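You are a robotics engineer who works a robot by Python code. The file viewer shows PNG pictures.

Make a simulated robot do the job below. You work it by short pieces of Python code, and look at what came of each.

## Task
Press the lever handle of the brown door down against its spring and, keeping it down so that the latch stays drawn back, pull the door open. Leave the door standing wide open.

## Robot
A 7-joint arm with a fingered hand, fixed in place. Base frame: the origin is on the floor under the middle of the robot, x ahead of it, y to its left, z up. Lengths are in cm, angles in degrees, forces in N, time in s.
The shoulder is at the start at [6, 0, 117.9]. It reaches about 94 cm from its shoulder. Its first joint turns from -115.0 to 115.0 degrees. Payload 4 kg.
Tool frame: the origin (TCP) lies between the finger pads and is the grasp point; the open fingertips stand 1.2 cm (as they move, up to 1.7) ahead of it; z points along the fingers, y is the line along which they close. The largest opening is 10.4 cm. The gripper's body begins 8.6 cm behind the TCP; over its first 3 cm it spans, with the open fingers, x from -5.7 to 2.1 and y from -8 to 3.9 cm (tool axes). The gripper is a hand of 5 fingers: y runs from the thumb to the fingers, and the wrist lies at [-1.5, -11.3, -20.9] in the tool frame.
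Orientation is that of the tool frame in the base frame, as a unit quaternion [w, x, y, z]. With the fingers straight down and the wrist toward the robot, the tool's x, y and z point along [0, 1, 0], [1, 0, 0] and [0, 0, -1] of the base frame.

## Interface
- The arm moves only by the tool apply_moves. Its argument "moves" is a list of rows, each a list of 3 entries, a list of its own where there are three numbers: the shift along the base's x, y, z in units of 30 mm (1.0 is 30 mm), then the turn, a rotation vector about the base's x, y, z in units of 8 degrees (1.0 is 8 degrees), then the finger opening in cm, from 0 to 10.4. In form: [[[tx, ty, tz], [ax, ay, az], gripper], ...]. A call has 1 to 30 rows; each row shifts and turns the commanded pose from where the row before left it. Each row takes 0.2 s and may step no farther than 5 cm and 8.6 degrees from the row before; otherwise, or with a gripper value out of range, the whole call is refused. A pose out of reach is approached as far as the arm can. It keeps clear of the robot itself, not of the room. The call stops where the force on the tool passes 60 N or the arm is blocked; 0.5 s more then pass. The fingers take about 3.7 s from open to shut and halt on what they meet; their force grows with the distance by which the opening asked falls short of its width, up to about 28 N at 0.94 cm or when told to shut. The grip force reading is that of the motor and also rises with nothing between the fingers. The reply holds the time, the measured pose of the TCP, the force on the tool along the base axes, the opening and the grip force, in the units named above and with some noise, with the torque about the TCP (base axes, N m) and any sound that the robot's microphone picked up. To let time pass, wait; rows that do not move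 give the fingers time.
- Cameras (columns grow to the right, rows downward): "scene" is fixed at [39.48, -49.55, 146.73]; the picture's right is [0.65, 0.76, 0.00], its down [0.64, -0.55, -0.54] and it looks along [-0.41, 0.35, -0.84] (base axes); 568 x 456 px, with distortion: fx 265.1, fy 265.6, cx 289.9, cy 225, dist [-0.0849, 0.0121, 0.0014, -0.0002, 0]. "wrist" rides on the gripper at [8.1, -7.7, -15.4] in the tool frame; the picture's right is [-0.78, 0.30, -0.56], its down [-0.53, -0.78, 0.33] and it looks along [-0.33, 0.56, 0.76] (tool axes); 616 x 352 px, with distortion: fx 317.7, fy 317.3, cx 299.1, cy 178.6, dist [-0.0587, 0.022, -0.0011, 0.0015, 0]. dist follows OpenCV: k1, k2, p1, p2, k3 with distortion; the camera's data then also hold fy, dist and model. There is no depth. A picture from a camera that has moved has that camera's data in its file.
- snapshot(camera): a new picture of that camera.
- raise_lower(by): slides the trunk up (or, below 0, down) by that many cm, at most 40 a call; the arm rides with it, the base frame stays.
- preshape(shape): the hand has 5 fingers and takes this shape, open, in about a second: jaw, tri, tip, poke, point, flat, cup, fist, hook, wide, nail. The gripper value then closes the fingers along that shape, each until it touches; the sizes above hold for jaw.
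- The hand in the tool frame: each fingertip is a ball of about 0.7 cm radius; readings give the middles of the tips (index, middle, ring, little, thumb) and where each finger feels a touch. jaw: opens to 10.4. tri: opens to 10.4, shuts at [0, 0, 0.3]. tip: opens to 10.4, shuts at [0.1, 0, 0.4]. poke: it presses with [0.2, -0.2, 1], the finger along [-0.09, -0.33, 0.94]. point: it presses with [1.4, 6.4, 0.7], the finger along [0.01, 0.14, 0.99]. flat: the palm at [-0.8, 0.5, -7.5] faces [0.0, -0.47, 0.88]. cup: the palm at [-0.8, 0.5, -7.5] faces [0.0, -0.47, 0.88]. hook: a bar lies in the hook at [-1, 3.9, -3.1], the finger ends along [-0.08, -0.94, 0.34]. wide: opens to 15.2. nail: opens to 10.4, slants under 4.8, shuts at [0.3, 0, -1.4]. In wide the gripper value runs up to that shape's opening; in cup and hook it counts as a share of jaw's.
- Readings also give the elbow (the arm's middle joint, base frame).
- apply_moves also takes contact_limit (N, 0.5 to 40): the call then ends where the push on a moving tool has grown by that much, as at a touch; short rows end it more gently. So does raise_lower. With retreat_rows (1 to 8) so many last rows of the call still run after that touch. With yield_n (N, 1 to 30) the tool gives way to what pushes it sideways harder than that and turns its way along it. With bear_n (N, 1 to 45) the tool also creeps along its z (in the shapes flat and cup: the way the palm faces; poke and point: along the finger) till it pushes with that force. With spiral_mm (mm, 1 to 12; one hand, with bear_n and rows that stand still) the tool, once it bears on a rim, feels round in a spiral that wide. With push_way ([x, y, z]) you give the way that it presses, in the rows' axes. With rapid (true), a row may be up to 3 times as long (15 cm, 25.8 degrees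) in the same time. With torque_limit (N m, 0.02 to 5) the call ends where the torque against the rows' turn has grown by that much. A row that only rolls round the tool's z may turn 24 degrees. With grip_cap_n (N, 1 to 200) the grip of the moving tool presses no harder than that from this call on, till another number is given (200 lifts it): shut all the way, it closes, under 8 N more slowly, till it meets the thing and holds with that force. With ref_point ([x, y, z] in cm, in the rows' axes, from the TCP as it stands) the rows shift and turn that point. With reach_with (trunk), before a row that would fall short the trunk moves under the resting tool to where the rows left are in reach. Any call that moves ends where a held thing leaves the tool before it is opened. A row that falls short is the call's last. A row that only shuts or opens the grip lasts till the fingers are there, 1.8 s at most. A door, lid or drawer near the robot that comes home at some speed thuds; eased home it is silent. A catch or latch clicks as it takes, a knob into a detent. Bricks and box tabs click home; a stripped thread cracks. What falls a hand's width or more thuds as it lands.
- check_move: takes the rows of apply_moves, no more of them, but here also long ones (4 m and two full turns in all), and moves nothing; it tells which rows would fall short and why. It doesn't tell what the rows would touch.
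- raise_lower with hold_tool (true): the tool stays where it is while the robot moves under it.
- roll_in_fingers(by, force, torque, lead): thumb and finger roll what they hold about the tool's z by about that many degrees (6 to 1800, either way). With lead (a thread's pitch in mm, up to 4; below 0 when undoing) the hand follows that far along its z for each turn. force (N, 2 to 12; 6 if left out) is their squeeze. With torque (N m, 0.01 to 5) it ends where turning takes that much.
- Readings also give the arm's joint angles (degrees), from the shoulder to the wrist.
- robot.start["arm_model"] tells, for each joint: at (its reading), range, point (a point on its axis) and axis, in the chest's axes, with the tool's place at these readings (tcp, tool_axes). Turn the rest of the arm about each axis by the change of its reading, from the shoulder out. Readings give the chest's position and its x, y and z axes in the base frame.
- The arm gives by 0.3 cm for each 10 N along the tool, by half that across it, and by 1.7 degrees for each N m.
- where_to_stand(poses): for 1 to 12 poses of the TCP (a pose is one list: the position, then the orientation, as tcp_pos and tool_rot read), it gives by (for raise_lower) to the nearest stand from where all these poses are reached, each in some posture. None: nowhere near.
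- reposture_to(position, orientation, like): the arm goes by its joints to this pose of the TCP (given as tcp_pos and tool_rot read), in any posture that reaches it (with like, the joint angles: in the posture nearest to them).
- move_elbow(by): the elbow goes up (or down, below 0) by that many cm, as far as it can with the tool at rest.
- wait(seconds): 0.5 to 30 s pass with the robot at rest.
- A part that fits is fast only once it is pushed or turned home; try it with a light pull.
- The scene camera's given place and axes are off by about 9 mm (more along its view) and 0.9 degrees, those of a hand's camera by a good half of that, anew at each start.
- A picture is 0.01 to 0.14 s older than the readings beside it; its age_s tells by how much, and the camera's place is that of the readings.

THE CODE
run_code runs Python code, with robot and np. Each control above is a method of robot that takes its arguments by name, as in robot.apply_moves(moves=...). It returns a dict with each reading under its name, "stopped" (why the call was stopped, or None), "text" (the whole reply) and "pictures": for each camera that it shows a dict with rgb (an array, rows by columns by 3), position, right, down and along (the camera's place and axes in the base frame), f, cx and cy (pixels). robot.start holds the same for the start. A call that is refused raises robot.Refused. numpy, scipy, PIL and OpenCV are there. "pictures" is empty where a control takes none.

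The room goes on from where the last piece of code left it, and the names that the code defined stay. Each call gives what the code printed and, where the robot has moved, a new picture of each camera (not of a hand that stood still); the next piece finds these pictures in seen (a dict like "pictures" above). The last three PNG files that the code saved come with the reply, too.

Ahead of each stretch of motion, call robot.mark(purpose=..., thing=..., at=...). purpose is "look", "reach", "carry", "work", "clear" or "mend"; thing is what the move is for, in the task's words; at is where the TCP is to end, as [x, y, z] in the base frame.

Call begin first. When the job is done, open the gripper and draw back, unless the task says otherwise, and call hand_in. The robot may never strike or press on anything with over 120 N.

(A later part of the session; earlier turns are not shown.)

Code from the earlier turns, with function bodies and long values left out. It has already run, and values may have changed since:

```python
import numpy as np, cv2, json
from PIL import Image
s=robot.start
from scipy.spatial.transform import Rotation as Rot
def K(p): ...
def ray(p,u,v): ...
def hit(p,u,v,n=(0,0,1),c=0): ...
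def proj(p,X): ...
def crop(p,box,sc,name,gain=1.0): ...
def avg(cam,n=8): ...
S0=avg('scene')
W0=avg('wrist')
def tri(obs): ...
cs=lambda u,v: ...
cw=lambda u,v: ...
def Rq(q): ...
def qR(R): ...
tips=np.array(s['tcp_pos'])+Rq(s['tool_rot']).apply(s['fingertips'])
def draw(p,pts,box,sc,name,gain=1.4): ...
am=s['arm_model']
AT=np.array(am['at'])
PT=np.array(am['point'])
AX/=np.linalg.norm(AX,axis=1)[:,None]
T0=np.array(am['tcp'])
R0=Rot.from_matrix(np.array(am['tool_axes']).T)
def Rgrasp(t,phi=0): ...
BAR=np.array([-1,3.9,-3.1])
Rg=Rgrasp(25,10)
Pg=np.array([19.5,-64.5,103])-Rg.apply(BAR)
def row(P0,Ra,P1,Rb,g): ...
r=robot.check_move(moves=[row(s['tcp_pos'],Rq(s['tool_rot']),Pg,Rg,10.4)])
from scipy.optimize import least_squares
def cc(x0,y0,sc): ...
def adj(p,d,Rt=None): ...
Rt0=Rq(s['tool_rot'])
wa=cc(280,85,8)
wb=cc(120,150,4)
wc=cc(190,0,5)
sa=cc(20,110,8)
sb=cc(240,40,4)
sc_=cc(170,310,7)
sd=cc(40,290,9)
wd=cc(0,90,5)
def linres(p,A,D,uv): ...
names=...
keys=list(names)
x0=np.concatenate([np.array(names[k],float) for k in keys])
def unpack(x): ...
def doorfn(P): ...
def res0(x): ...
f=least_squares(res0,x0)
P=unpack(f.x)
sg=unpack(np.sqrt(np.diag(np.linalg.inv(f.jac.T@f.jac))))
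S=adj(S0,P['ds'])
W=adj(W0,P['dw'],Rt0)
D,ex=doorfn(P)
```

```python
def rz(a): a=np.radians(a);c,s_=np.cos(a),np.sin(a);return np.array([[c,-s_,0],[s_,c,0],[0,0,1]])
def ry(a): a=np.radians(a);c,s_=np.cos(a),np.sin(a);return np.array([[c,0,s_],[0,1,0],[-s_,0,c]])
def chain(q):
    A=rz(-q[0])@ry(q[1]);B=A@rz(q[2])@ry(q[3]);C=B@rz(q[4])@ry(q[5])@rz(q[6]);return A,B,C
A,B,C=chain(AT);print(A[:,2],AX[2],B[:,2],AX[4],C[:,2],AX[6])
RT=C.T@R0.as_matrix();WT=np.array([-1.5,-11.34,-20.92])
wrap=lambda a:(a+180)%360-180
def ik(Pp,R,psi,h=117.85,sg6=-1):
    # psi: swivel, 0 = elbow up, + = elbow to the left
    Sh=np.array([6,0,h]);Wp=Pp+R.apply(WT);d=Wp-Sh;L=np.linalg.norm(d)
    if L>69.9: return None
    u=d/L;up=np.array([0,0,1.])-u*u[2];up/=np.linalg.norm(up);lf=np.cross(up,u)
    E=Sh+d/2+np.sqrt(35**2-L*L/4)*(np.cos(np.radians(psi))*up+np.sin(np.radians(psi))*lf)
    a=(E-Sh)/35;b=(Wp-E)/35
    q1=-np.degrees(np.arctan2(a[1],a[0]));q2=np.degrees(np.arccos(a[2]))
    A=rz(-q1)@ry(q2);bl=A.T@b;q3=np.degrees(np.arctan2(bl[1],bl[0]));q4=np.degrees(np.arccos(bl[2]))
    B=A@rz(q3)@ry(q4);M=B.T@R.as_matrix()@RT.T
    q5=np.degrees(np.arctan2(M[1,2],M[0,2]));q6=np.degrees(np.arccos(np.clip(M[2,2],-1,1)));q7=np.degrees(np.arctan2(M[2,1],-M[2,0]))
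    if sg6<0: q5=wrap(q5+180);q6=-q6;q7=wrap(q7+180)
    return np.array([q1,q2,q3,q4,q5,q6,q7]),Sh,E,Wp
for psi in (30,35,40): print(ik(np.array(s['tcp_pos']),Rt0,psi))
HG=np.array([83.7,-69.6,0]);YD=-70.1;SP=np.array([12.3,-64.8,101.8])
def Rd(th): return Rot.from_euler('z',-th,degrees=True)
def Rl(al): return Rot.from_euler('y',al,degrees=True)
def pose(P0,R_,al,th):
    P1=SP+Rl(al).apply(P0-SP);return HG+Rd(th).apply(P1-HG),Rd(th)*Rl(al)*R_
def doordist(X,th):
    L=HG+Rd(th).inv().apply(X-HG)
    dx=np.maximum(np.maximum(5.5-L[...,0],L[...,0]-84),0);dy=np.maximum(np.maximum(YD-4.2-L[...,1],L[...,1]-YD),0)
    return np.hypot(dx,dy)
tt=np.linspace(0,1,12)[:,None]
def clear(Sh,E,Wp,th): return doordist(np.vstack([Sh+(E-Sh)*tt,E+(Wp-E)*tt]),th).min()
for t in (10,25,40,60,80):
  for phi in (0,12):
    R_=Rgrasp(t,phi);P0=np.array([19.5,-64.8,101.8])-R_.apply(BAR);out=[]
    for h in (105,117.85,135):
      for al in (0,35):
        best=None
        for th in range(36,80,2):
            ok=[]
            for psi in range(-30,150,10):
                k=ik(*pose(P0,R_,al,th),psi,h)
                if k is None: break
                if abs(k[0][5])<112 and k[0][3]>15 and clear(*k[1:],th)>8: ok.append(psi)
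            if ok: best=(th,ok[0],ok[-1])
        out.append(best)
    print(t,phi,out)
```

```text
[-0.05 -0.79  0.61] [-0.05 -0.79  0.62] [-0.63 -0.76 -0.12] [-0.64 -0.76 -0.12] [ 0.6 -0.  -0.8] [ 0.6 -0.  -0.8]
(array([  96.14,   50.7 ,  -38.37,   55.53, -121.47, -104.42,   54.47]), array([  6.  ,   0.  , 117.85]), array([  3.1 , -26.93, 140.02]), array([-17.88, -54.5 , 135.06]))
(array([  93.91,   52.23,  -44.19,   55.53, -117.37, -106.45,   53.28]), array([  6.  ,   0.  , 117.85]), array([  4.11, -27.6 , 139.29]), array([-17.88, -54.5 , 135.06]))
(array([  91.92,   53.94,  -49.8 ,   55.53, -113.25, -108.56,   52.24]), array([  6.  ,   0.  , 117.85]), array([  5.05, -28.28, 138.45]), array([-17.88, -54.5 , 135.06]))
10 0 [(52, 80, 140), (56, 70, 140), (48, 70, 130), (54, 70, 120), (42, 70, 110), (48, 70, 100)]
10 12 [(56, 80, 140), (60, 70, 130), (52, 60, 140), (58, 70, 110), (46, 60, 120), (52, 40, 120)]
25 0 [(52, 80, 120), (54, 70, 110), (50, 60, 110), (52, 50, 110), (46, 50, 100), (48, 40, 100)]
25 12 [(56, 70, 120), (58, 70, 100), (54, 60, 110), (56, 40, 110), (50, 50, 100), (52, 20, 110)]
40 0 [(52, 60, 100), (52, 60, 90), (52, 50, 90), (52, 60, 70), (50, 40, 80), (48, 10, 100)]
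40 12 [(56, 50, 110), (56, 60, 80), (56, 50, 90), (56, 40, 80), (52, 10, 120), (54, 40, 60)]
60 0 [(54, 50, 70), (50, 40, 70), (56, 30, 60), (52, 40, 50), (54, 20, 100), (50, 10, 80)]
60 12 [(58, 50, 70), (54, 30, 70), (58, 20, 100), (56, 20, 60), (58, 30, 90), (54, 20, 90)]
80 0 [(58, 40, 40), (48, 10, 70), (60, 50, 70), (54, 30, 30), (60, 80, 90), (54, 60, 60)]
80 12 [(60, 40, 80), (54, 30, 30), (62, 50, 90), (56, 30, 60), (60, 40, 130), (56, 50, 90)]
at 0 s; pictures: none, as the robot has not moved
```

```python
robot.mark(purpose="reach",thing="lever handle of the brown door",at=[20,-65,97])
r=robot.preshape(shape="hook");print(r['text'])
S1=avg('scene');W1=avg('wrist')
Rt1=Rq(r['tool_rot']);P1=np.array(r['tcp_pos'])
tips1=P1+Rt1.apply(r['fingertips']+[list(BAR)])
draw(adj(S1,P['ds']),tips1,(10,80,160,220),7,'a.png',1.8)
draw(adj(W1,P['dw'],Rt1),tips1,(0,0,616,352),2,'b.png',1.8)
r1=r
```

```text
clock: 1.6
tcp_pos: [-6.57, -53.01, 114.16]
tool_rot: [0.0, 0.707, 0.707, 0.001]
wrist_force: [0.5, -0.2, -0.1]
moment: [-0.02, -0.01, 0.01]
width: 4.01
finger_force: 0.1
shape: hook
fingertips: [[0.72, 3.4, -1.56], [-1.15, 3.86, -0.88], [-2.78, 3.42, -1.33], [-4.69, 2.43, -2.87], [4.79, 4.96, -4.27]]
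joint angles: [93.4, 52.2, -45.2, 56.0, -116.7, -106.7, 53.0]
elbow: [4.25, -27.36, 139.11]
trunk travel left (down, up): [-75.9, 23.1]
chest position: [-0.03, -0.17, 117.83]
chest axes: [[1.0, 0.0, 0.0005], [0.0, 1.0, 0.0014], [-0.0005, -0.0014, 1.0]]
at 2 s; pictures: scene, wrist, a.png, b.png
```

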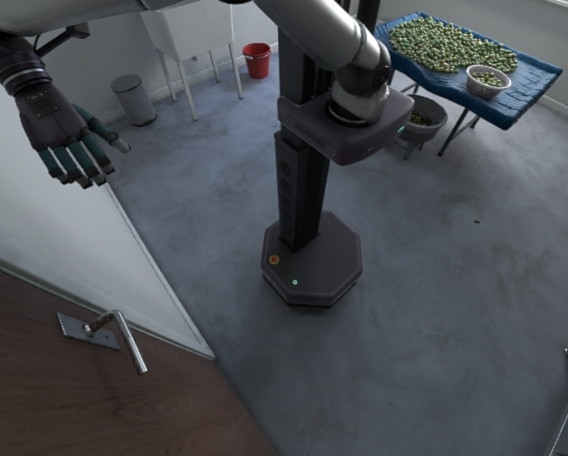

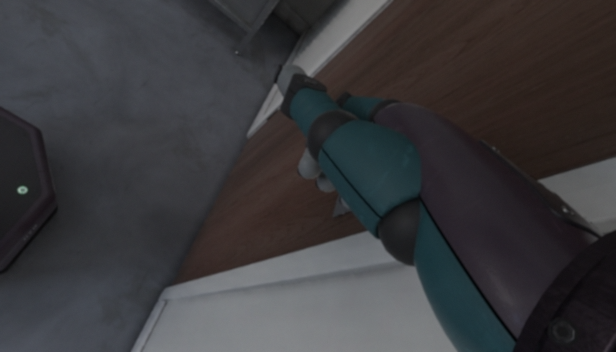

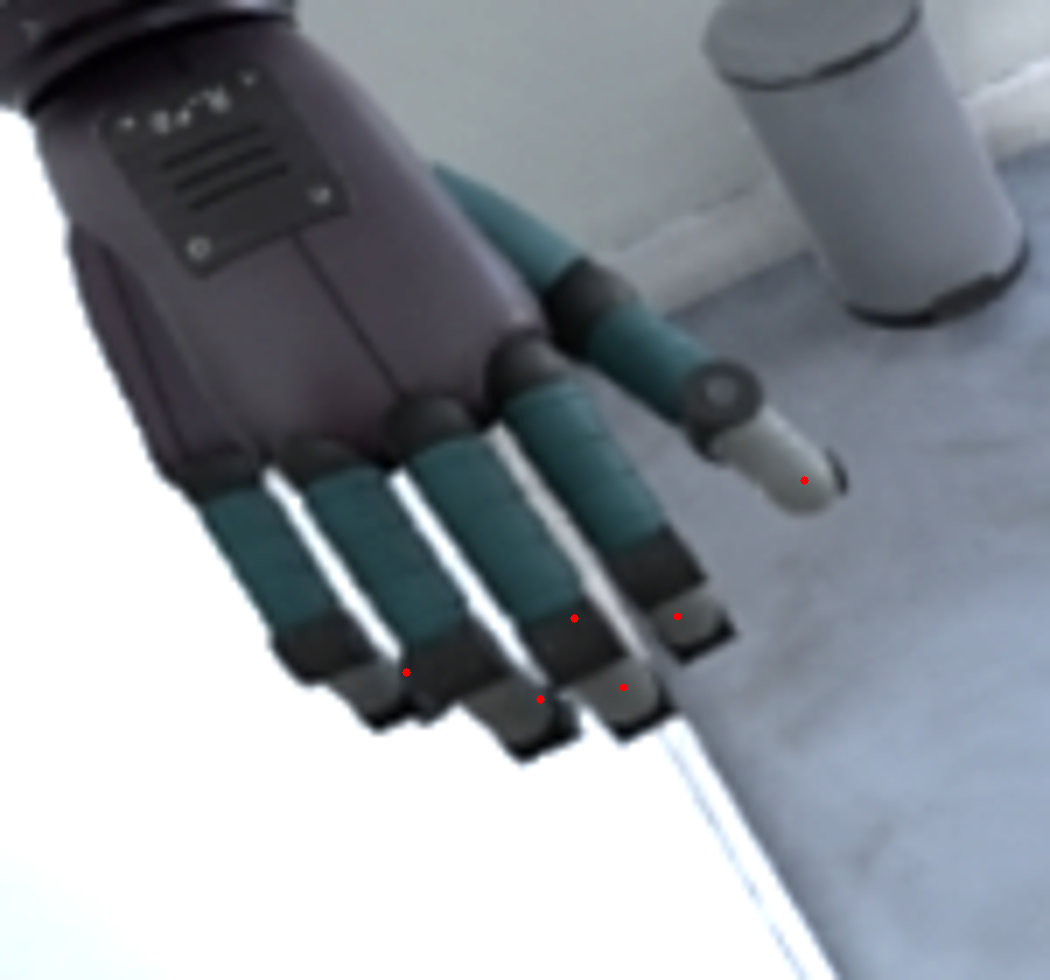

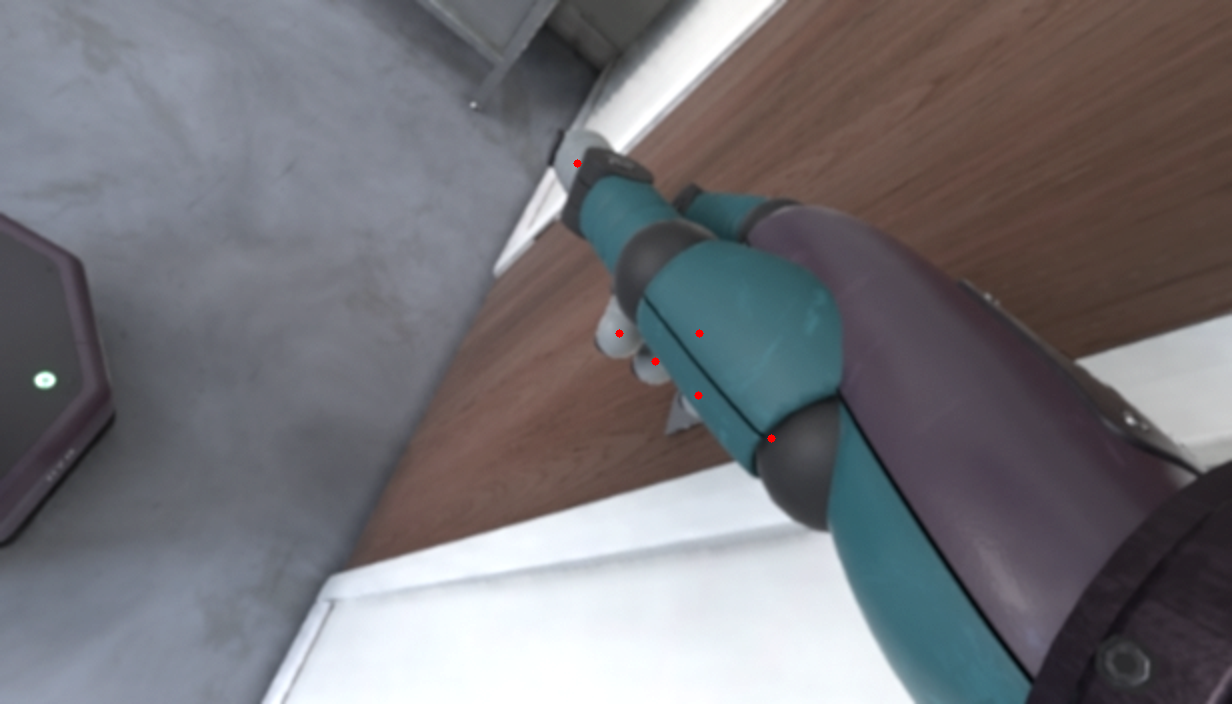

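```python
BT=np.array([-1,2.6,-4.45])
def cur(r): return np.array(r['tcp_pos'],float),Rq(r['tool_rot'])
def rows_through(Pa,Ra,poses,g):
    out=[]
    for i,(Pb,Rb) in enumerate(poses):
        out.append(row(Pa,Ra,Pb,Rb,g[i] if hasattr(g,'__len__') else g));Pa,Ra=Pb,Rb
    return out
for t,phi in[(20,13),(28,13),(20,18)]:
    Rg=Rgrasp(t,phi);Pg=np.array([19.7,-64.8,101.8])-Rg.apply(BT)
    ths=[5,10,15,20,25,30,35,40,44,48,50,52,54,56,58,60,62]
    ps=[(Pg+[0,2,6],Rg),(Pg,Rg),pose(Pg,Rg,35,0)]+[pose(Pg,Rg,35,th) for th in ths]
    c=robot.check_move(moves=rows_through(P1,Rt1,ps,10.4));print(t,phi,Pg,c['text'])
Rg=Rgrasp(20,14);Pg=np.array([19.7,-64.8,101.8])-Rg.apply(BT)
for al,th in[(0,0),(35,0),(35,20),(35,40),(35,48),(35,54),(0,54)]:
    for psi in(0,35,70):
        k=ik(*pose(Pg,Rg,al,th),psi);print(al,th,psi,k[0].round(),k[2].round(),round(clear(*k[1:],th),1))
```

```text
20 13 [ 21.41 -67.78  97.83] would fall short: row 19, 20 (row 19: joint 5, 6 at its end (1 is at the shoulder); short by 0.7 cm and 1.0 degrees; no clear posture reaches the last pose from here; it does with the tool turned by [0.0, -10.0, 11.0] degrees about the base axes; with reach_with the robot looks for a place from which the rows are in reach)
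fingertips at the last pose, as now bent (base frame): [[56.1, -12.3, 96.0], [54.4, -11.7, 97.1], [53.7, -10.3, 98.0], [53.9, -7.8, 98.9], [60.5, -14.7, 96.1]]
28 13 [ 21.28 -67.21  97.42] would fall short: row 19, 20 (row 19: joint 5, 6 at its end (1 is at the shoulder); short by 1.3 cm and 1.0 degrees; no clear posture reaches the last pose from here; it does with the tool turned by [9.0, -28.0, 2.0] degrees about the base axes; with reach_with the robot looks for a place from which the rows are in reach)
fingertips at the last pose, as now bent (base frame): [[56.0, -12.0, 95.7], [54.3, -11.4, 96.7], [53.7, -10.0, 97.7], [53.9, -7.6, 98.7], [60.3, -14.8, 95.9]]
20 18 [ 21.67 -67.62  97.83] would fall short: row 20 (row 20: joint 5, 6 at its end (1 is at the shoulder); short by 1.2 cm and 1.0 degrees; the last pose is in reach with the trunk moved by -15.0 cm; with reach_with the robot looks for a place from which the rows are in reach)
fingertips at the last pose, as now bent (base frame): [[56.3, -12.3, 95.9], [54.6, -11.9, 96.9], [53.8, -10.6, 97.8], [53.7, -8.1, 98.8], [61.0, -14.4, 96.1]]
0 0 0 [ 80.  75.  -0.  85.  -4. -87.   1.] [ 12. -33. 127.] 24.8
0 0 35 [ 57.  81. -31.  85.  21. -83.  25.] [ 25. -29. 123.] 24.8
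0 0 70 [ 40.  98. -58.  85.  42. -71.  45.] [ 33. -22. 113.] 24.8
35 0 0 [ 85.  74.  -0.  86. -17. -77. -28.] [  9. -34. 127.] 24.8
35 0 35 [ 62.  80. -31.  86.   4. -80.  -4.] [ 22. -30. 124.] 24.8
35 0 70 [ 45.  97. -57.  86.  25. -74.  19.] [ 31. -25. 113.] 24.8
35 20 0 [  52.   71.   -0.  119.   37. -104.  -28.] [ 26. -26. 129.] 21.5
35 20 35 [ 22.  78. -26. 119.  57. -82.  -8.] [ 38. -13. 125.] 24.8
35 20 70 [ -2.  96. -46. 119.  70. -55.   7.] [ 41.   1. 114.] 24.8
35 40 0 [  5.  71.  -0. 103. 103. -98. -40.] [ 39.  -3. 129.] 18.1
35 40 35 [-22.  78. -30. 103. 126. -73. -51.] [ 38.  13. 125.] 24.8
35 40 70 [-42.  96. -53. 103. 159. -56. -75.] [ 32.  23. 114.] 24.8
35 48 0 [  -2.   75.    0.   84.  115. -106.  -53.] [ 40.   1. 127.] 12.7
35 48 35 [-25.  81. -31.  84. 140. -87. -67.] [ 37.  15. 123.] 21.3
35 48 70 [-42.  97. -58.  84. 169. -77. -89.] [ 32.  23. 113.] 24.7
35 54 0 [  -5.   81.   -0.   65.  120. -115.  -63.] [ 40.   3. 124.] 9.3
35 54 35 [ -23.   86.  -32.   65.  145. -101.  -76.] [ 38.  14. 120.] 18.4
35 54 70 [-36.  99. -61.  65. 172. -95. -94.] [ 34.  20. 112.] 21.3
0 54 0 [  -1.   84.   -0.   58.  113. -128.  -37.] [ 41.   1. 122.] 7.1
0 54 35 [ -17.   88.  -32.   58.  138. -115.  -48.] [ 39.  10. 119.] 15.5
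0 54 70 [ -28.  101.  -62.   58.  163. -106.  -64.] [ 36.  16. 111.] 19.3
at 2 s; pictures: scene, wrist
```

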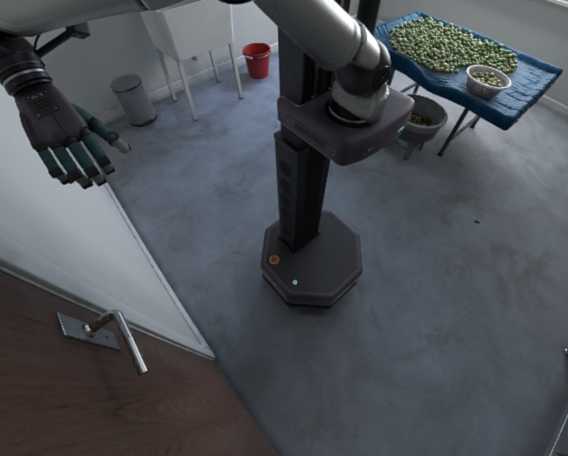

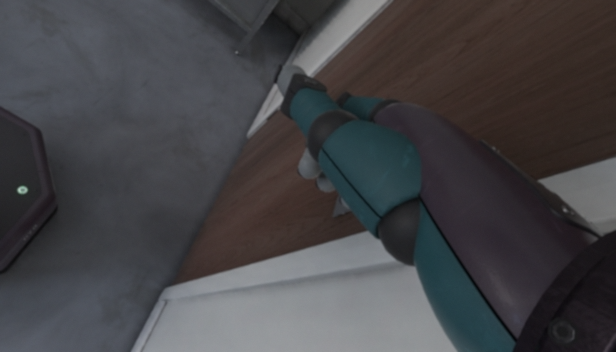

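```python
BT=np.array([-1,2.75,-4.2])
Rg=Rgrasp(20,14);Pg=np.array([19.7,-64.8,101.8])-Rg.apply(BT)
def ease(n):
    x=np.arange(1,n+1)/n; return x*x*(3-2*x)
def slerp(Ra,Rb,a): return Rot.from_rotvec((Rb*Ra.inv()).as_rotvec()*a)*Ra
def bez(cp,a):
    cp=[np.array(c,float) for c in cp]
    while len(cp)>1: cp=[(1-a)*p+a*q for p,q in zip(cp,cp[1:])]
    return cp[0]
Ppre=Pg+[0,1.2,5.5]
ps=[(bez([P1,[5,-53,114],[20,-60,110],Ppre],a),slerp(Rt1,Rg,a)) for a in ease(24)]
hand=np.array(r1['fingertips']+[[-1,7.4,-3.5],[-1,5.8,-.6],[-5.9,4,-4],[-5.9,-3,-12],list(WT)])
for p_,R_ in ps[1::2]:
    X=p_+R_.apply(hand);print(p_,X[:,1].min().round(1),X[:5,2].min().round(1),ik(p_,R_,36)[0].round())
mv=rows_through(P1,Rt1,ps,10.4)
c=robot.check_move(moves=mv);print(c['text'])
ymin=min((p_+R_.apply(hand))[:,1].min() for p_,R_ in ps)
if 'every row is in reach' in c['text'] and ymin>-68.6:
    robot.mark(purpose="reach",thing="lever handle of the brown door",at=[float(v) for v in Pg])
    r=robot.apply_moves(moves=mv);print(r['text']);CP,CR=ps[-1]
```

```text
[ -5.88 -53.02 114.15] -58.9 115.1 [  93.   52.  -46.   58. -115. -106.   53.]
[ -3.95 -53.12 114.06] -59.1 115.3 [  90.   50.  -48.   64. -110. -103.   53.]
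[ -0.96 -53.49 113.81] -59.4 115.5 [  85.   48.  -50.   72. -103.  -99.   52.]
[  2.82 -54.28 113.28] -59.9 115.4 [ 79.  46. -52.  82. -93. -94.  50.]
[  7.04 -55.56 112.41] -60.6 115.1 [ 73.  46. -54.  92. -79. -89.  48.]
[ 11.23 -57.29 111.18] -61.5 114.2 [ 67.  48. -52. 100. -63. -84.  43.]
[ 14.95 -59.3  109.65] -62.4 112.9 [ 62.  51. -49. 104. -43. -82.  38.]
[ 17.86 -61.38 107.94] -64.0 111.4 [ 58.  57. -44. 105. -23. -81.  34.]
[ 19.81 -63.31 106.23] -65.6 109.9 [ 56.  63. -40. 103.  -6. -82.  31.]
[ 20.87 -64.87 104.73] -66.9 108.4 [ 54.  68. -37.  98.   8. -82.  29.]
[ 21.3  -65.9  103.67] -67.6 107.0 [ 53.  72. -35.  95.  16. -82.  28.]
[ 21.4  -66.27 103.28] -67.9 106.5 [ 53.  73. -35.  93.  19. -82.  27.]
every row is in reach
fingertips at the last pose, as now bent (base frame): [[22.2, -65.6, 107.1], [20.5, -66.8, 107.2], [18.8, -66.8, 107.1], [16.5, -65.5, 106.6], [25.6, -62.7, 109.5]]
clock: 7.6
tcp_pos: [21.44, -66.19, 103.37]
tool_rot: [0.57, 0.813, 0.098, 0.07]
wrist_force: [0.1, -0.7, 0.3]
moment: [0.02, 0.0, -0.01]
width: 3.98
finger_force: 0.0
shape: hook
fingertips: [[0.74, 3.3, -1.58], [-1.01, 3.67, -0.96], [-2.8, 3.08, -1.61], [-4.51, 2.09, -3.07], [4.91, 4.84, -4.22]]
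joint angles: [72.3, 65.5, -8.6, 93.9, 2.5, -86.2, 7.4]
elbow: [15.54, -30.26, 132.26]
joints allow a turn about the tool's z of: [210.0, -270.0]
trunk travel left (down, up): [-75.9, 23.1]
chest position: [0.14, -0.18, 117.89]
chest axes: [[1.0, 0.0, -0.0004], [0.0, 1.0, 0.0013], [0.0004, -0.0013, 1.0]]
at 8 s; pictures: scene, wrist
```

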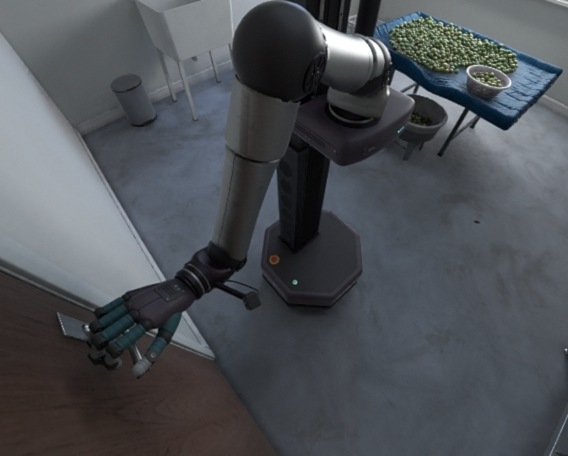

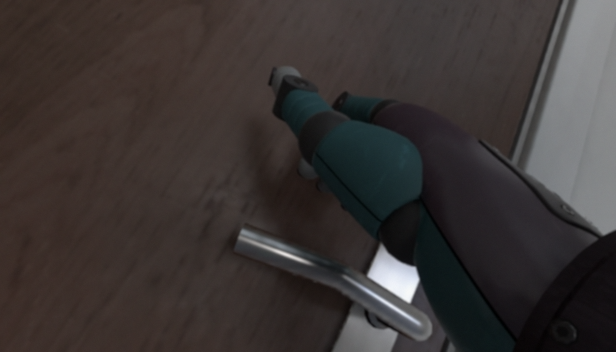

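```python
r2=r;P2,Rt2=cur(r)
S2=avg('scene');W2=avg('wrist')
sx,sz=P['sp']
pts=[D(sx,.6,sz),D(sx,5.3,sz),D(sx+11.57,5.3,sz),D(sx+5.8,5.3,sz),D(sx+2.06,.3,sz),D(sx-2.06,.3,sz)]
tips2=P2+Rt2.apply(r['fingertips'])
draw(adj(W2,P['dw'],Rt2),np.vstack([pts,tips2]),(220,190,460,352),5,'a.png',1.8)
draw(adj(S2,P['ds']),np.vstack([pts,tips2]),(50,270,200,390),8,'b.png',2.0)
```

```text
at 8 s; pictures: a.png, b.png
```

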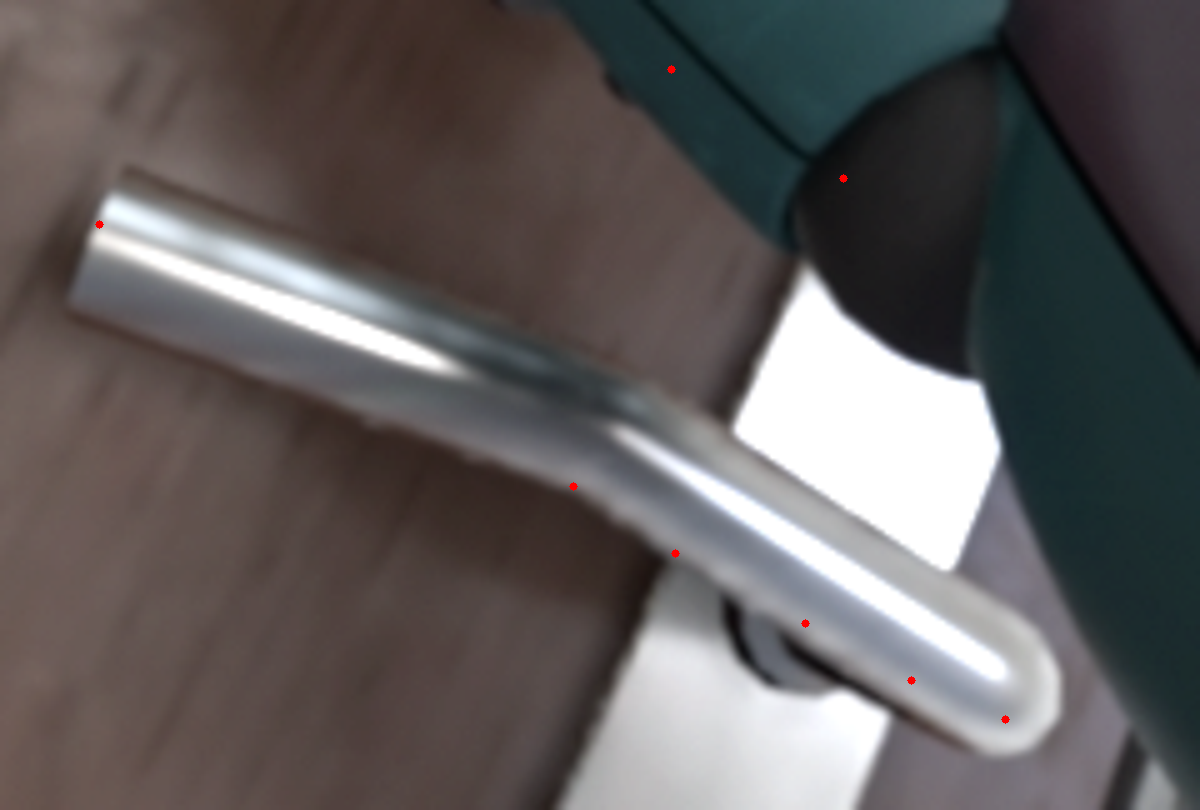

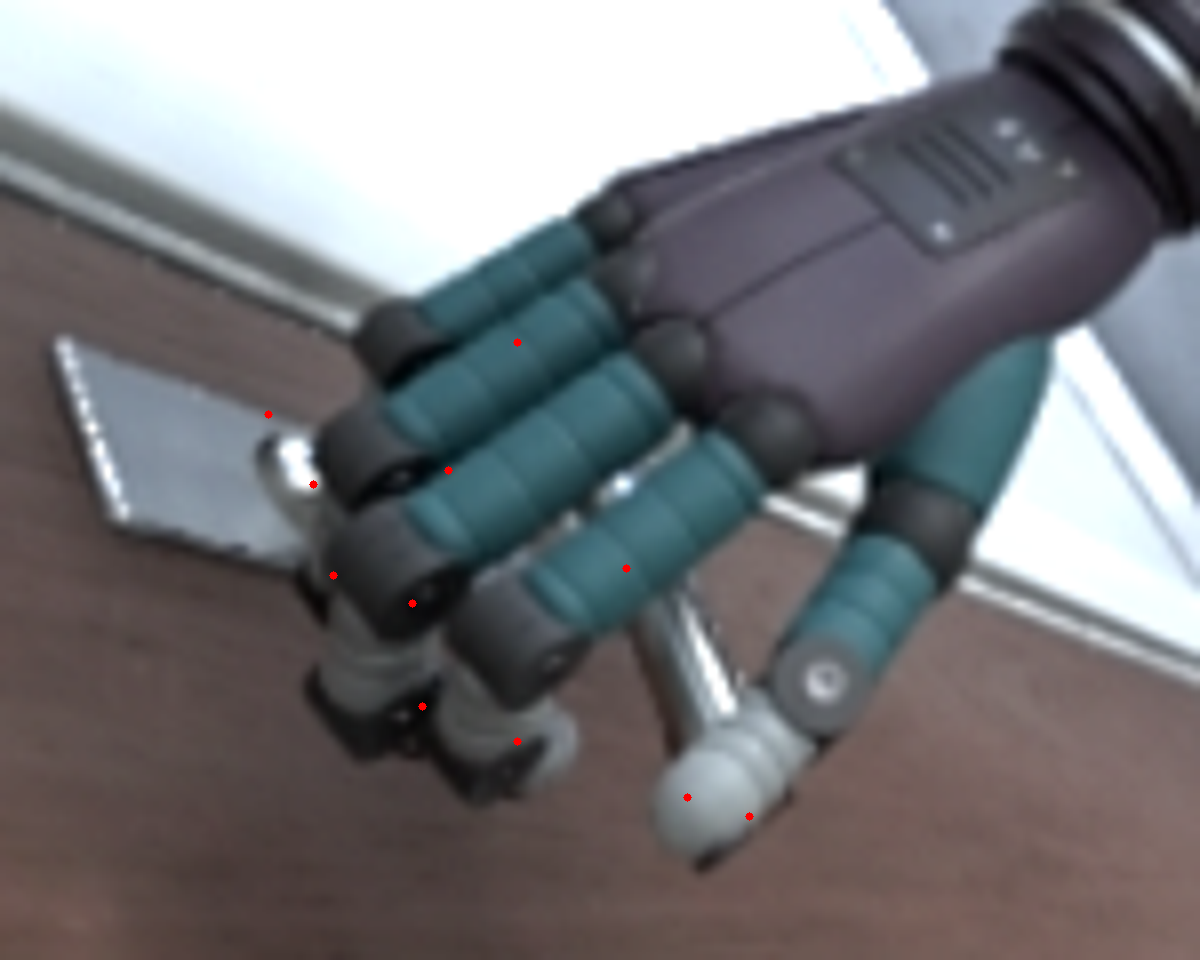

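```python
w2=cc(220,190,5);s2=cc(50,270,8)
names.update(dict(tip=[23.85,-64.8,101.8],mid=[18,-64.8,102.4]));keys=list(names)
x1=np.concatenate([f.x,names['tip'],names['mid']])
def res1(x):
    Q=unpack(x);r=list(res0(x));S=adj(S0,Q['ds']);Wb=adj(W2,Q['dw'],Rt2);D,ex=doorfn(Q);ez=np.array([0,0,1.])
    r[55]=r[56]=0
    def pt(p,X,uv,sg): r.extend((proj(p,X)[0]-uv)/sg)
    sx,sz=Q['sp'];w=Q['pl'][0]
    pt(Wb,D(sx,Q['lev'][0],sz),w2(990,682),1.);pt(Wb,Q['tip'],w2(98,237),1.);pt(S,Q['tip'],sd(928,742),.6)
    pt(Wb,Q['mid'],w2(590,428),2);pt(S,Q['mid'],sd(788,438),1.5)
    for uv in [(735,425),(808,255),(668,565),(560,805)]: r.append(linres(Wb,D(sx+w,.3,0),ez,w2(*uv))/1)
    for uv in [(1000,450),(950,570),(890,715),(855,805)]: r.append(linres(Wb,D(sx-w,.3,0),ez,w2(*uv))/1)
    pt(S,tips2[4],s2(708,800),1.2);pt(S,tips2[0],s2(532,745),1.2)
    r.append((Q['lev'][1]-11.5)/1)
    return np.array(r)
f1=least_squares(res1,x1);Q=unpack(f1.x);sg=unpack(np.sqrt(np.diag(np.linalg.inv(f1.jac.T@f1.jac))))
for k in keys: print(k,Q[k],'+-',sg[k])
print(f1.fun)
D,ex=doorfn(Q);print(D(Q['hg'][0],Q['fr'][1],0))
Wb=adj(W2,Q['dw'],Rt2);S=adj(S0,Q['ds'])
d1=ray(Wb,*w2(128,165))[1];d2=ray(Wb,*w2(68,308))[1];print('dia',np.linalg.norm(d1-d2)*np.linalg.norm(Q['tip']-Wb['position']))
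# finger joints in the tool frame, from their side faces
xt=Rt2.apply([1,0,0])
for n,uv,x in[('iPIP',(553,662),1.9),('iDIP',(512,772),1.65),('mPIP',(427,593),0.0),('mDIP',(402,717),-.2),('iMCP',(768,437),1.3),('mMCP',(672,365),-.8),('lMCP',(606,218),-4.7),('lPIP',(398,345),-4.7)]:
    X=hit(S,*s2(*uv),xt,xt@P2+x);print(n,X,Rt2.inv().apply(X-P2))
```

```text
ds [-0.14  0.14 -0.6   0.11 -0.42 -0.01] +- [0.19 0.17 0.18 0.11 0.2  0.21]
dw [-0.7  -0.3   0.21 -0.32 -0.66  0.25] +- [0.1  0.1  0.11 0.1  0.08 0.21]
Y [-70.08] +- [0.09]
yaw [-0.05] +- [0.26]
led [  7.68 -17.99  24.7 ] +- [0.23 0.33 0.96]
sp [ 12.25 102.03] +- [0.08 0.09]
pl [2.04 5.97 8.84 5.53] +- [0.03 0.12 0.14 0.13]
fr [4.8  1.13] +- [0.12 0.1 ]
lev [ 5.11 11.5 ] +- [0.09 0.34]
hg [84.91] +- [0.59]
tip [ 23.73 -65.11 101.64] +- [0.08 0.12 0.09]
mid [ 18.09 -64.7  102.39] +- [0.14 0.23 0.13]
[-0.23  0.23 -1.01  0.21 -0.77 -0.02 -2.   -0.85  0.61 -1.   -2.06  0.79
 -0.62  0.58 -1.19  0.38 -0.38  0.07  0.45 -0.83  0.43  0.38 -0.43  0.09
 -0.1  -0.39  0.54  1.02 -0.28 -0.54  0.16 -0.02  0.03  0.09 -0.35 -0.56
  0.23  0.3   0.12 -0.25  0.39  0.51  0.61  0.18 -0.03  0.18 -0.56  0.54
  0.58 -0.81  1.42 -0.63 -3.4  -0.92 -0.    0.    0.   -0.2   1.85 -0.14
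 -0.46 -0.46  0.7  -0.19 -0.96 -0.7   0.66 -0.37 -0.   -0.56 -0.32  1.81
  0.55  0.12 -0.76  0.24  0.07 -0.2  -0.02  1.33  1.07  0.52  0.11  0.53
  0.76  0.48  0.07  0.3   1.01  0.75  0.2   0.16  0.42  0.51  0.25  0.11
  0.39 -0.43 -0.39 -0.09 -0.33  0.  ]
[ 84.91 -69.     0.  ]
dia 1.5972272729172643
iPIP [ 22.71 -63.45 110.47] [ 1.9   5.87 -4.63]
iDIP [ 22.96 -65.49 108.52] [ 1.65  4.73 -2.05]
mPIP [ 20.95 -64.25 111.53] [-0.    6.99 -4.66]
mDIP [ 21.27 -66.38 109.14] [-0.2   5.47 -1.83]
iMCP [ 21.1  -59.44 109.21] [ 1.3   3.23 -8.23]
mMCP [ 19.11 -60.12 109.63] [-0.8   3.69 -8.2 ]
lMCP [ 15.14 -60.3  108.48] [-4.7   2.35 -8.54]
lPIP [ 15.97 -63.68 110.18] [-4.7   5.14 -5.84]
at 8 s; pictures: none, as the robot has not moved
```

```python
SP=np.array([12.25,-64.97,102.03]);YD=-70.08;HG=np.array([83.8,-69.6,0])
Pend=CP+[0,-1.75,-5.1]
ps=[(bez([CP,CP+[0,-2.0,-.8],CP+[0,-1.8,-2.2],Pend],a),CR) for a in ease(9)]
for p_,_ in ps: print(p_-CP,(p_+CR.apply(r['fingertips']))[3])
robot.mark(purpose="reach",thing="lever handle of the brown door",at=[float(v) for v in Pend])
r=robot.apply_moves(moves=rows_through(CP,CR,ps,10.4),contact_limit=5);print(r['text'])
if r['stopped'] is None: CP,CR=ps[-1]
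```

```text
[ 0.   -0.2  -0.08] [ 16.5  -65.46 106.21]
[ 0.   -0.66 -0.33] [ 16.5  -65.92 105.96]
[-0.   -1.15 -0.76] [ 16.5  -66.41 105.53]
[ 0.   -1.52 -1.38] [ 16.5  -66.79 104.91]
[ 0.   -1.72 -2.19] [ 16.5  -66.98 104.1 ]
[ 0.   -1.78 -3.13] [ 16.5  -67.04 103.16]
[ 0.   -1.77 -4.07] [ 16.5  -67.03 102.22]
[ 0.   -1.76 -4.81] [ 16.5  -67.02 101.49]
[ 0.   -1.75 -5.1 ] [ 16.5  -67.01 101.19]
clock: 10.5
tcp_pos: [21.4, -67.73, 98.21]
tool_rot: [0.57, 0.813, 0.098, 0.07]
wrist_force: [-0.4, -0.6, 1.1]
moment: [-0.01, 0.02, -0.03]
width: 3.98
finger_force: 0.0
shape: hook
fingertips: [[0.74, 3.3, -1.58], [-1.01, 3.67, -0.96], [-2.8, 3.08, -1.61], [-4.51, 2.09, -3.07], [4.91, 4.84, -4.22]]
touch: [-, -, -, [-4.95, 2.57, -6.28], -]
joint angles: [73.9, 74.3, -7.5, 85.4, 2.3, -86.6, 6.9]
elbow: [15.5, -32.24, 127.28]
joints allow a turn about the tool's z of: [210.0, -250.0]
trunk travel left (down, up): [-75.9, 23.1]
chest position: [0.14, -0.19, 117.93]
chest axes: [[1.0, 0.0, -0.0004], [0.0, 1.0, 0.0015], [0.0004, -0.0015, 1.0]]
at 11 s; pictures: scene, wrist
```

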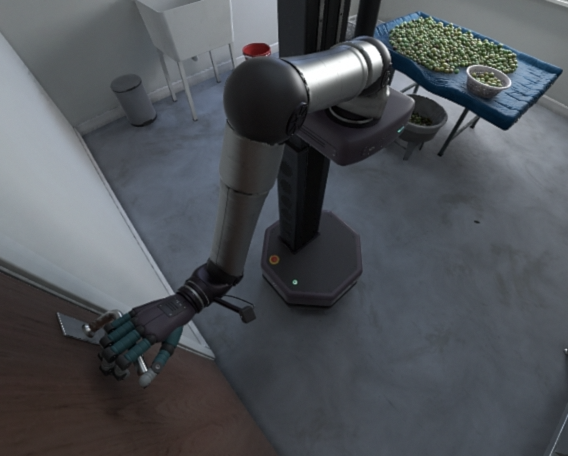

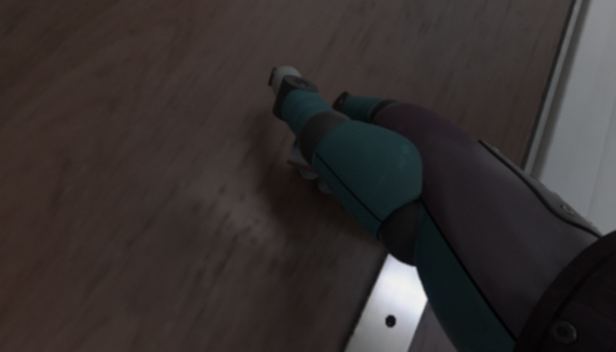

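```python
n=8
ps=[(CP+np.array([0,-0.6*a*a,0.35*a]),CR) for a in np.arange(1,n+1)/n]
gs=list(np.linspace(10.4,6.0,n+1)[1:])
robot.mark(purpose="reach",thing="lever handle of the brown door",at=[float(v) for v in ps[-1][0]])
r=robot.apply_moves(moves=rows_through(CP,CR,ps,gs));print(r['text'])
if r['stopped'] is None: CP,CR=ps[-1]
def barin(r,al=0,th=0):
    p_,R_=cur(r);X=np.array([[15.5,-64.93,102.2],[18.1,-64.9,102.35],[21,-64.97,102.],[23.7,-65.05,101.65]])
    X=HG+Rd(th).apply(SP+Rl(al).apply(X-SP)-HG);return R_.inv().apply(X-p_)
print(barin(r),CP)
crop(avg('scene',4),(50,280,200,400),8,'a.png',2.0)
```

```text
clock: 13.2
tcp_pos: [21.53, -68.24, 98.57]
tool_rot: [0.568, 0.814, 0.099, 0.066]
wrist_force: [-0.3, 2.2, 2.6]
moment: [0.02, 0.13, -0.07]
width: 2.38
finger_force: 3.9
shape: hook
fingertips: [[0.75, 1.28, -3.17], [-0.9, 1.51, -2.56], [-2.74, 1.08, -2.97], [-4.49, 0.8, -4.06], [4.0, 5.2, -4.28]]
touch: [-, -, -, [-4.97, 2.16, -6.59], -]
joint angles: [73.8, 74.0, -7.7, 84.6, 2.4, -85.2, 6.6]
elbow: [15.54, -32.29, 127.73]
joints allow a turn about the tool's z of: [210.0, -250.0]
trunk travel left (down, up): [-75.9, 23.1]
chest position: [0.13, -0.14, 117.93]
chest axes: [[1.0, 0.0, -0.0004], [0.0, 1.0, 0.001], [0.0004, -0.001, 1.0]]
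[[-5.1   1.78 -5.6 ]
 [-2.56  2.13 -5.11]
 [ 0.24  2.08 -4.29]
 [ 2.85  2.01 -3.5 ]] [ 21.4  -68.62  98.53]
at 13 s; pictures: scene, wrist, a.png
```

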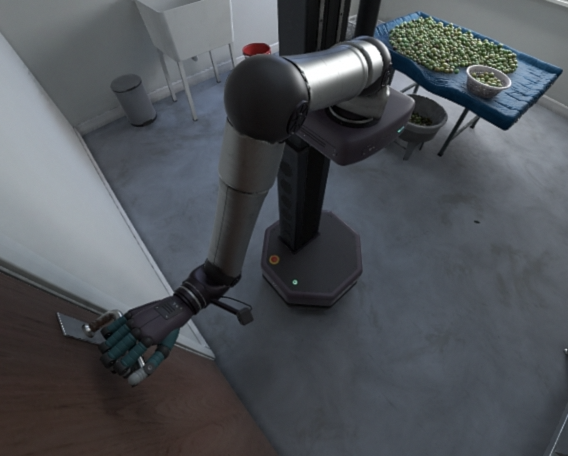

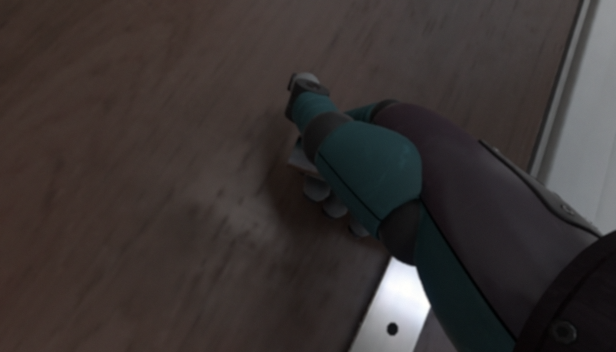

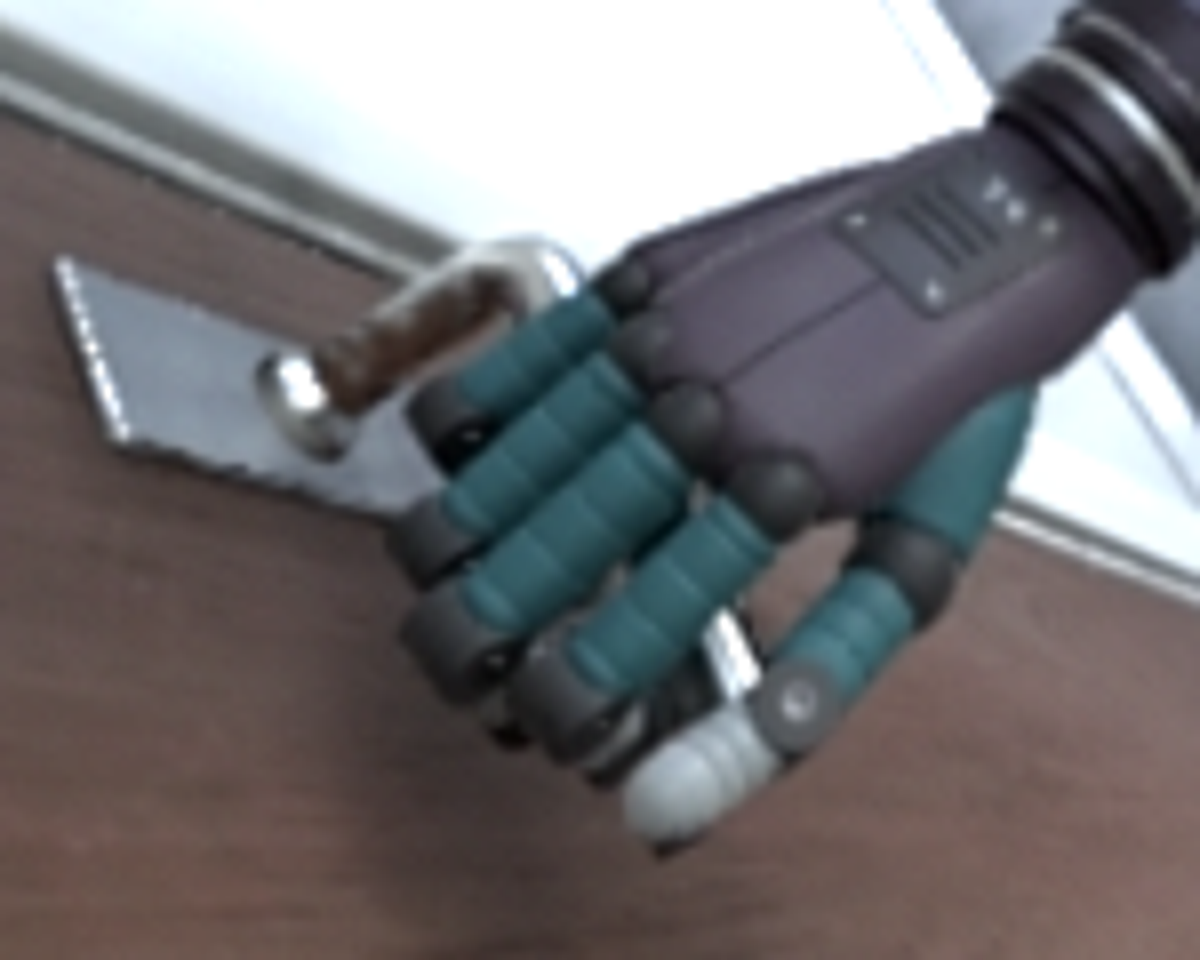

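```python
n=10
piv=np.array([15.6,-64.6,102.2])
ps=[]
for a in list(ease(6))+[1]*4:
    Rr=Rot.from_euler('z',-4*a,degrees=True)
    ps.append((piv+Rr.apply(CP-piv)+np.array([0,-0.3,0.35])*a,Rr*CR))
gs=[5.4,4.8,4.2,3.5,2.8,2,1,0,0,0]
robot.mark(purpose="reach",thing="lever handle of the brown door",at=[float(v) for v in ps[-1][0]])
r=robot.apply_moves(moves=rows_through(CP,CR,ps,gs));print(r['text'])
if r['stopped'] is None: CP,CR=ps[-1]
print(barin(r),CP,(cur(r)[1]*CR.inv()).as_rotvec(degrees=True))
crop(avg('scene',4),(50,280,200,400),8,'a.png',2.0)
```

```text
clock: 16.1
tcp_pos: [21.24, -69.25, 98.94]
tool_rot: [0.571, 0.816, 0.074, 0.049]
wrist_force: [-0.6, -2.7, -0.7]
mean force: [0.1, -1.54, 0.53]
moment: [0.05, 0.13, 0.04]
width: 0.51
finger_force: 28.2
shape: hook
fingertips: [[0.64, -0.01, -5.08], [-1.04, 0.26, -5.05], [-2.71, 0.1, -5.4], [-4.33, 0.09, -5.2], [3.95, 5.29, -4.3]]
touch: [[0.76, 0.52, -5.11], [-0.96, 0.74, -5.41], -, [-4.79, 1.68, -6.96], -]
joint angles: [73.4, 73.8, -6.7, 83.5, 6.1, -83.8, 4.0]
elbow: [15.76, -32.23, 127.82]
joints allow a turn about the tool's z of: [210.0, -250.0]
trunk travel left (down, up): [-75.9, 23.1]
chest position: [0.14, -0.23, 117.93]
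chest axes: [[1.0, -0.0001, -0.0004], [0.0001, 1.0, 0.0018], [0.0004, -0.0018, 1.0]]
[[-4.9   1.24 -6.06]
 [-2.34  1.53 -5.71]
 [ 0.51  1.42 -5.05]
 [ 3.15  1.29 -4.41]] [ 21.1  -69.32  98.88] [0.01 0.27 0.18]
at 16 s; pictures: scene, wrist, a.png
```

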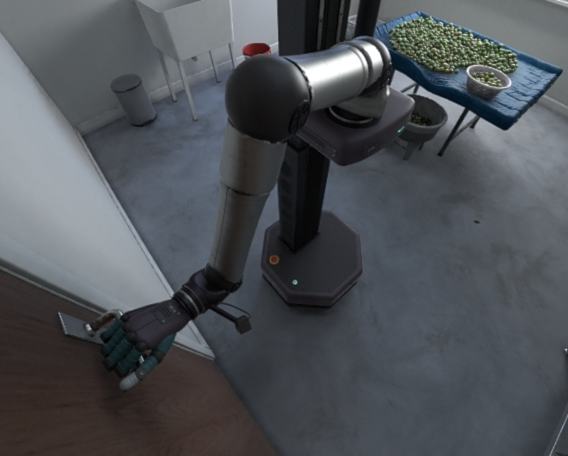

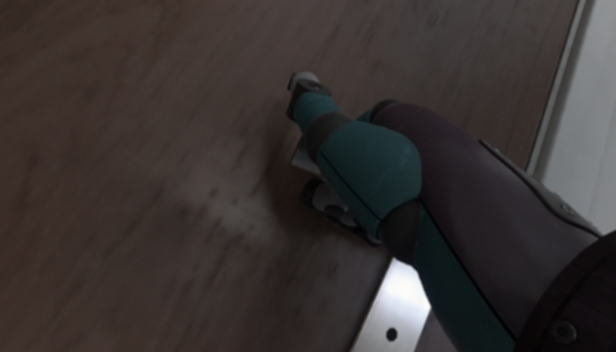

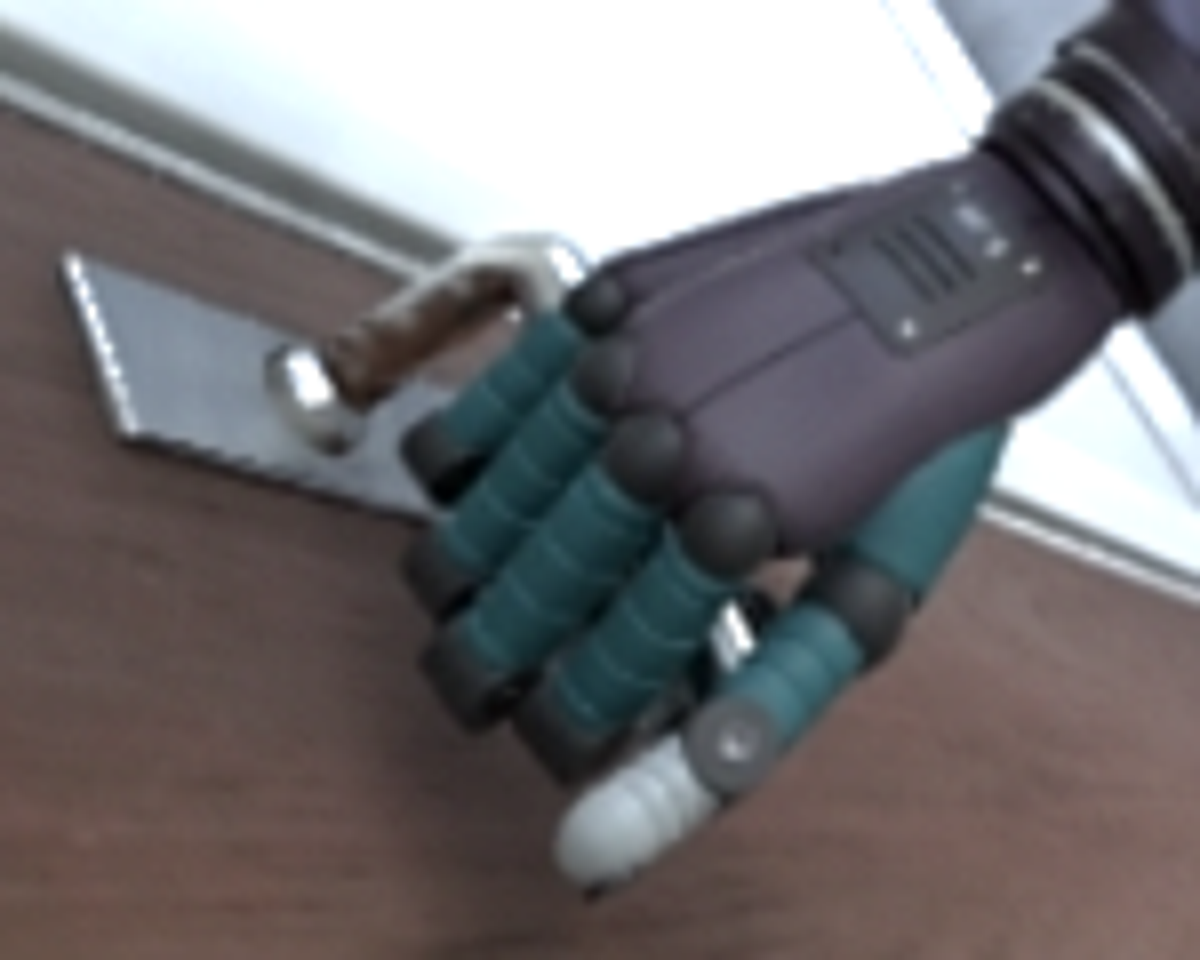

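```python
GP,GR=CP.copy(),CR
r3=r
ps=[pose(GP,GR,30*a,0) for a in ease(10)]
robot.mark(purpose="work",thing="lever handle of the brown door",at=[float(v) for v in ps[-1][0]])
r=robot.apply_moves(moves=rows_through(CP,CR,ps,0),contact_limit=32);print(r['text'])
if r['stopped'] is None: CP,CR=ps[-1]
def spindle_torque(r,th=0):
    p_,R_=cur(r);F=np.array(r.get('mean force',r['wrist_force']));M=np.array(r['moment'])
    sp=HG+Rd(th).apply(SP-HG);return Rd(th).inv().apply(M+np.cross((p_-sp)/100,F)),Rd(th).inv().apply(F)
print((cur(r)[1]*GR.inv()).as_rotvec(degrees=True),cur(r)[0]-CP,spindle_torque(r))
crop(avg('scene',4),(50,280,200,400),8,'a.png',2.0)
```

```text
clock: 19.2
tcp_pos: [18.75, -69.07, 94.92]
tool_rot: [0.533, 0.802, 0.215, -0.163]
wrist_force: [3.5, 0.1, -0.4]
moment: [-0.16, -0.06, -0.2]
width: 0.17
finger_force: 27.5
shape: hook
fingertips: [[0.69, -0.23, -6.22], [-0.92, -0.3, -6.7], [-2.71, -0.26, -6.62], [-4.35, 0.12, -5.91], [4.71, 5.02, -4.21]]
touch: [[0.83, 1.71, -5.47], [-0.92, 1.68, -6.01], [-2.7, 0.17, -6.74], [-4.36, 0.3, -6.29], [3.27, 1.23, -5.72]]
joint angles: [68.8, 76.3, -18.3, 84.4, 2.9, -79.5, -12.9]
elbow: [18.23, -32.04, 126.38]
joints allow a turn about the tool's z of: [360.0, -220.0]
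trunk travel left (down, up): [-75.9, 23.1]
chest position: [0.06, -0.11, 117.93]
chest axes: [[1.0, 0.0001, -0.0009], [-0.0001, 1.0, 0.0014], [0.0009, -0.0014, 1.0]]
[ 0.11 29.89 -0.18] [0.41 0.25 0.04] (array([-0.14, -0.28, -0.05]), array([ 3.5,  0.1, -0.4]))
at 19 s; pictures: scene, wrist, a.png
```

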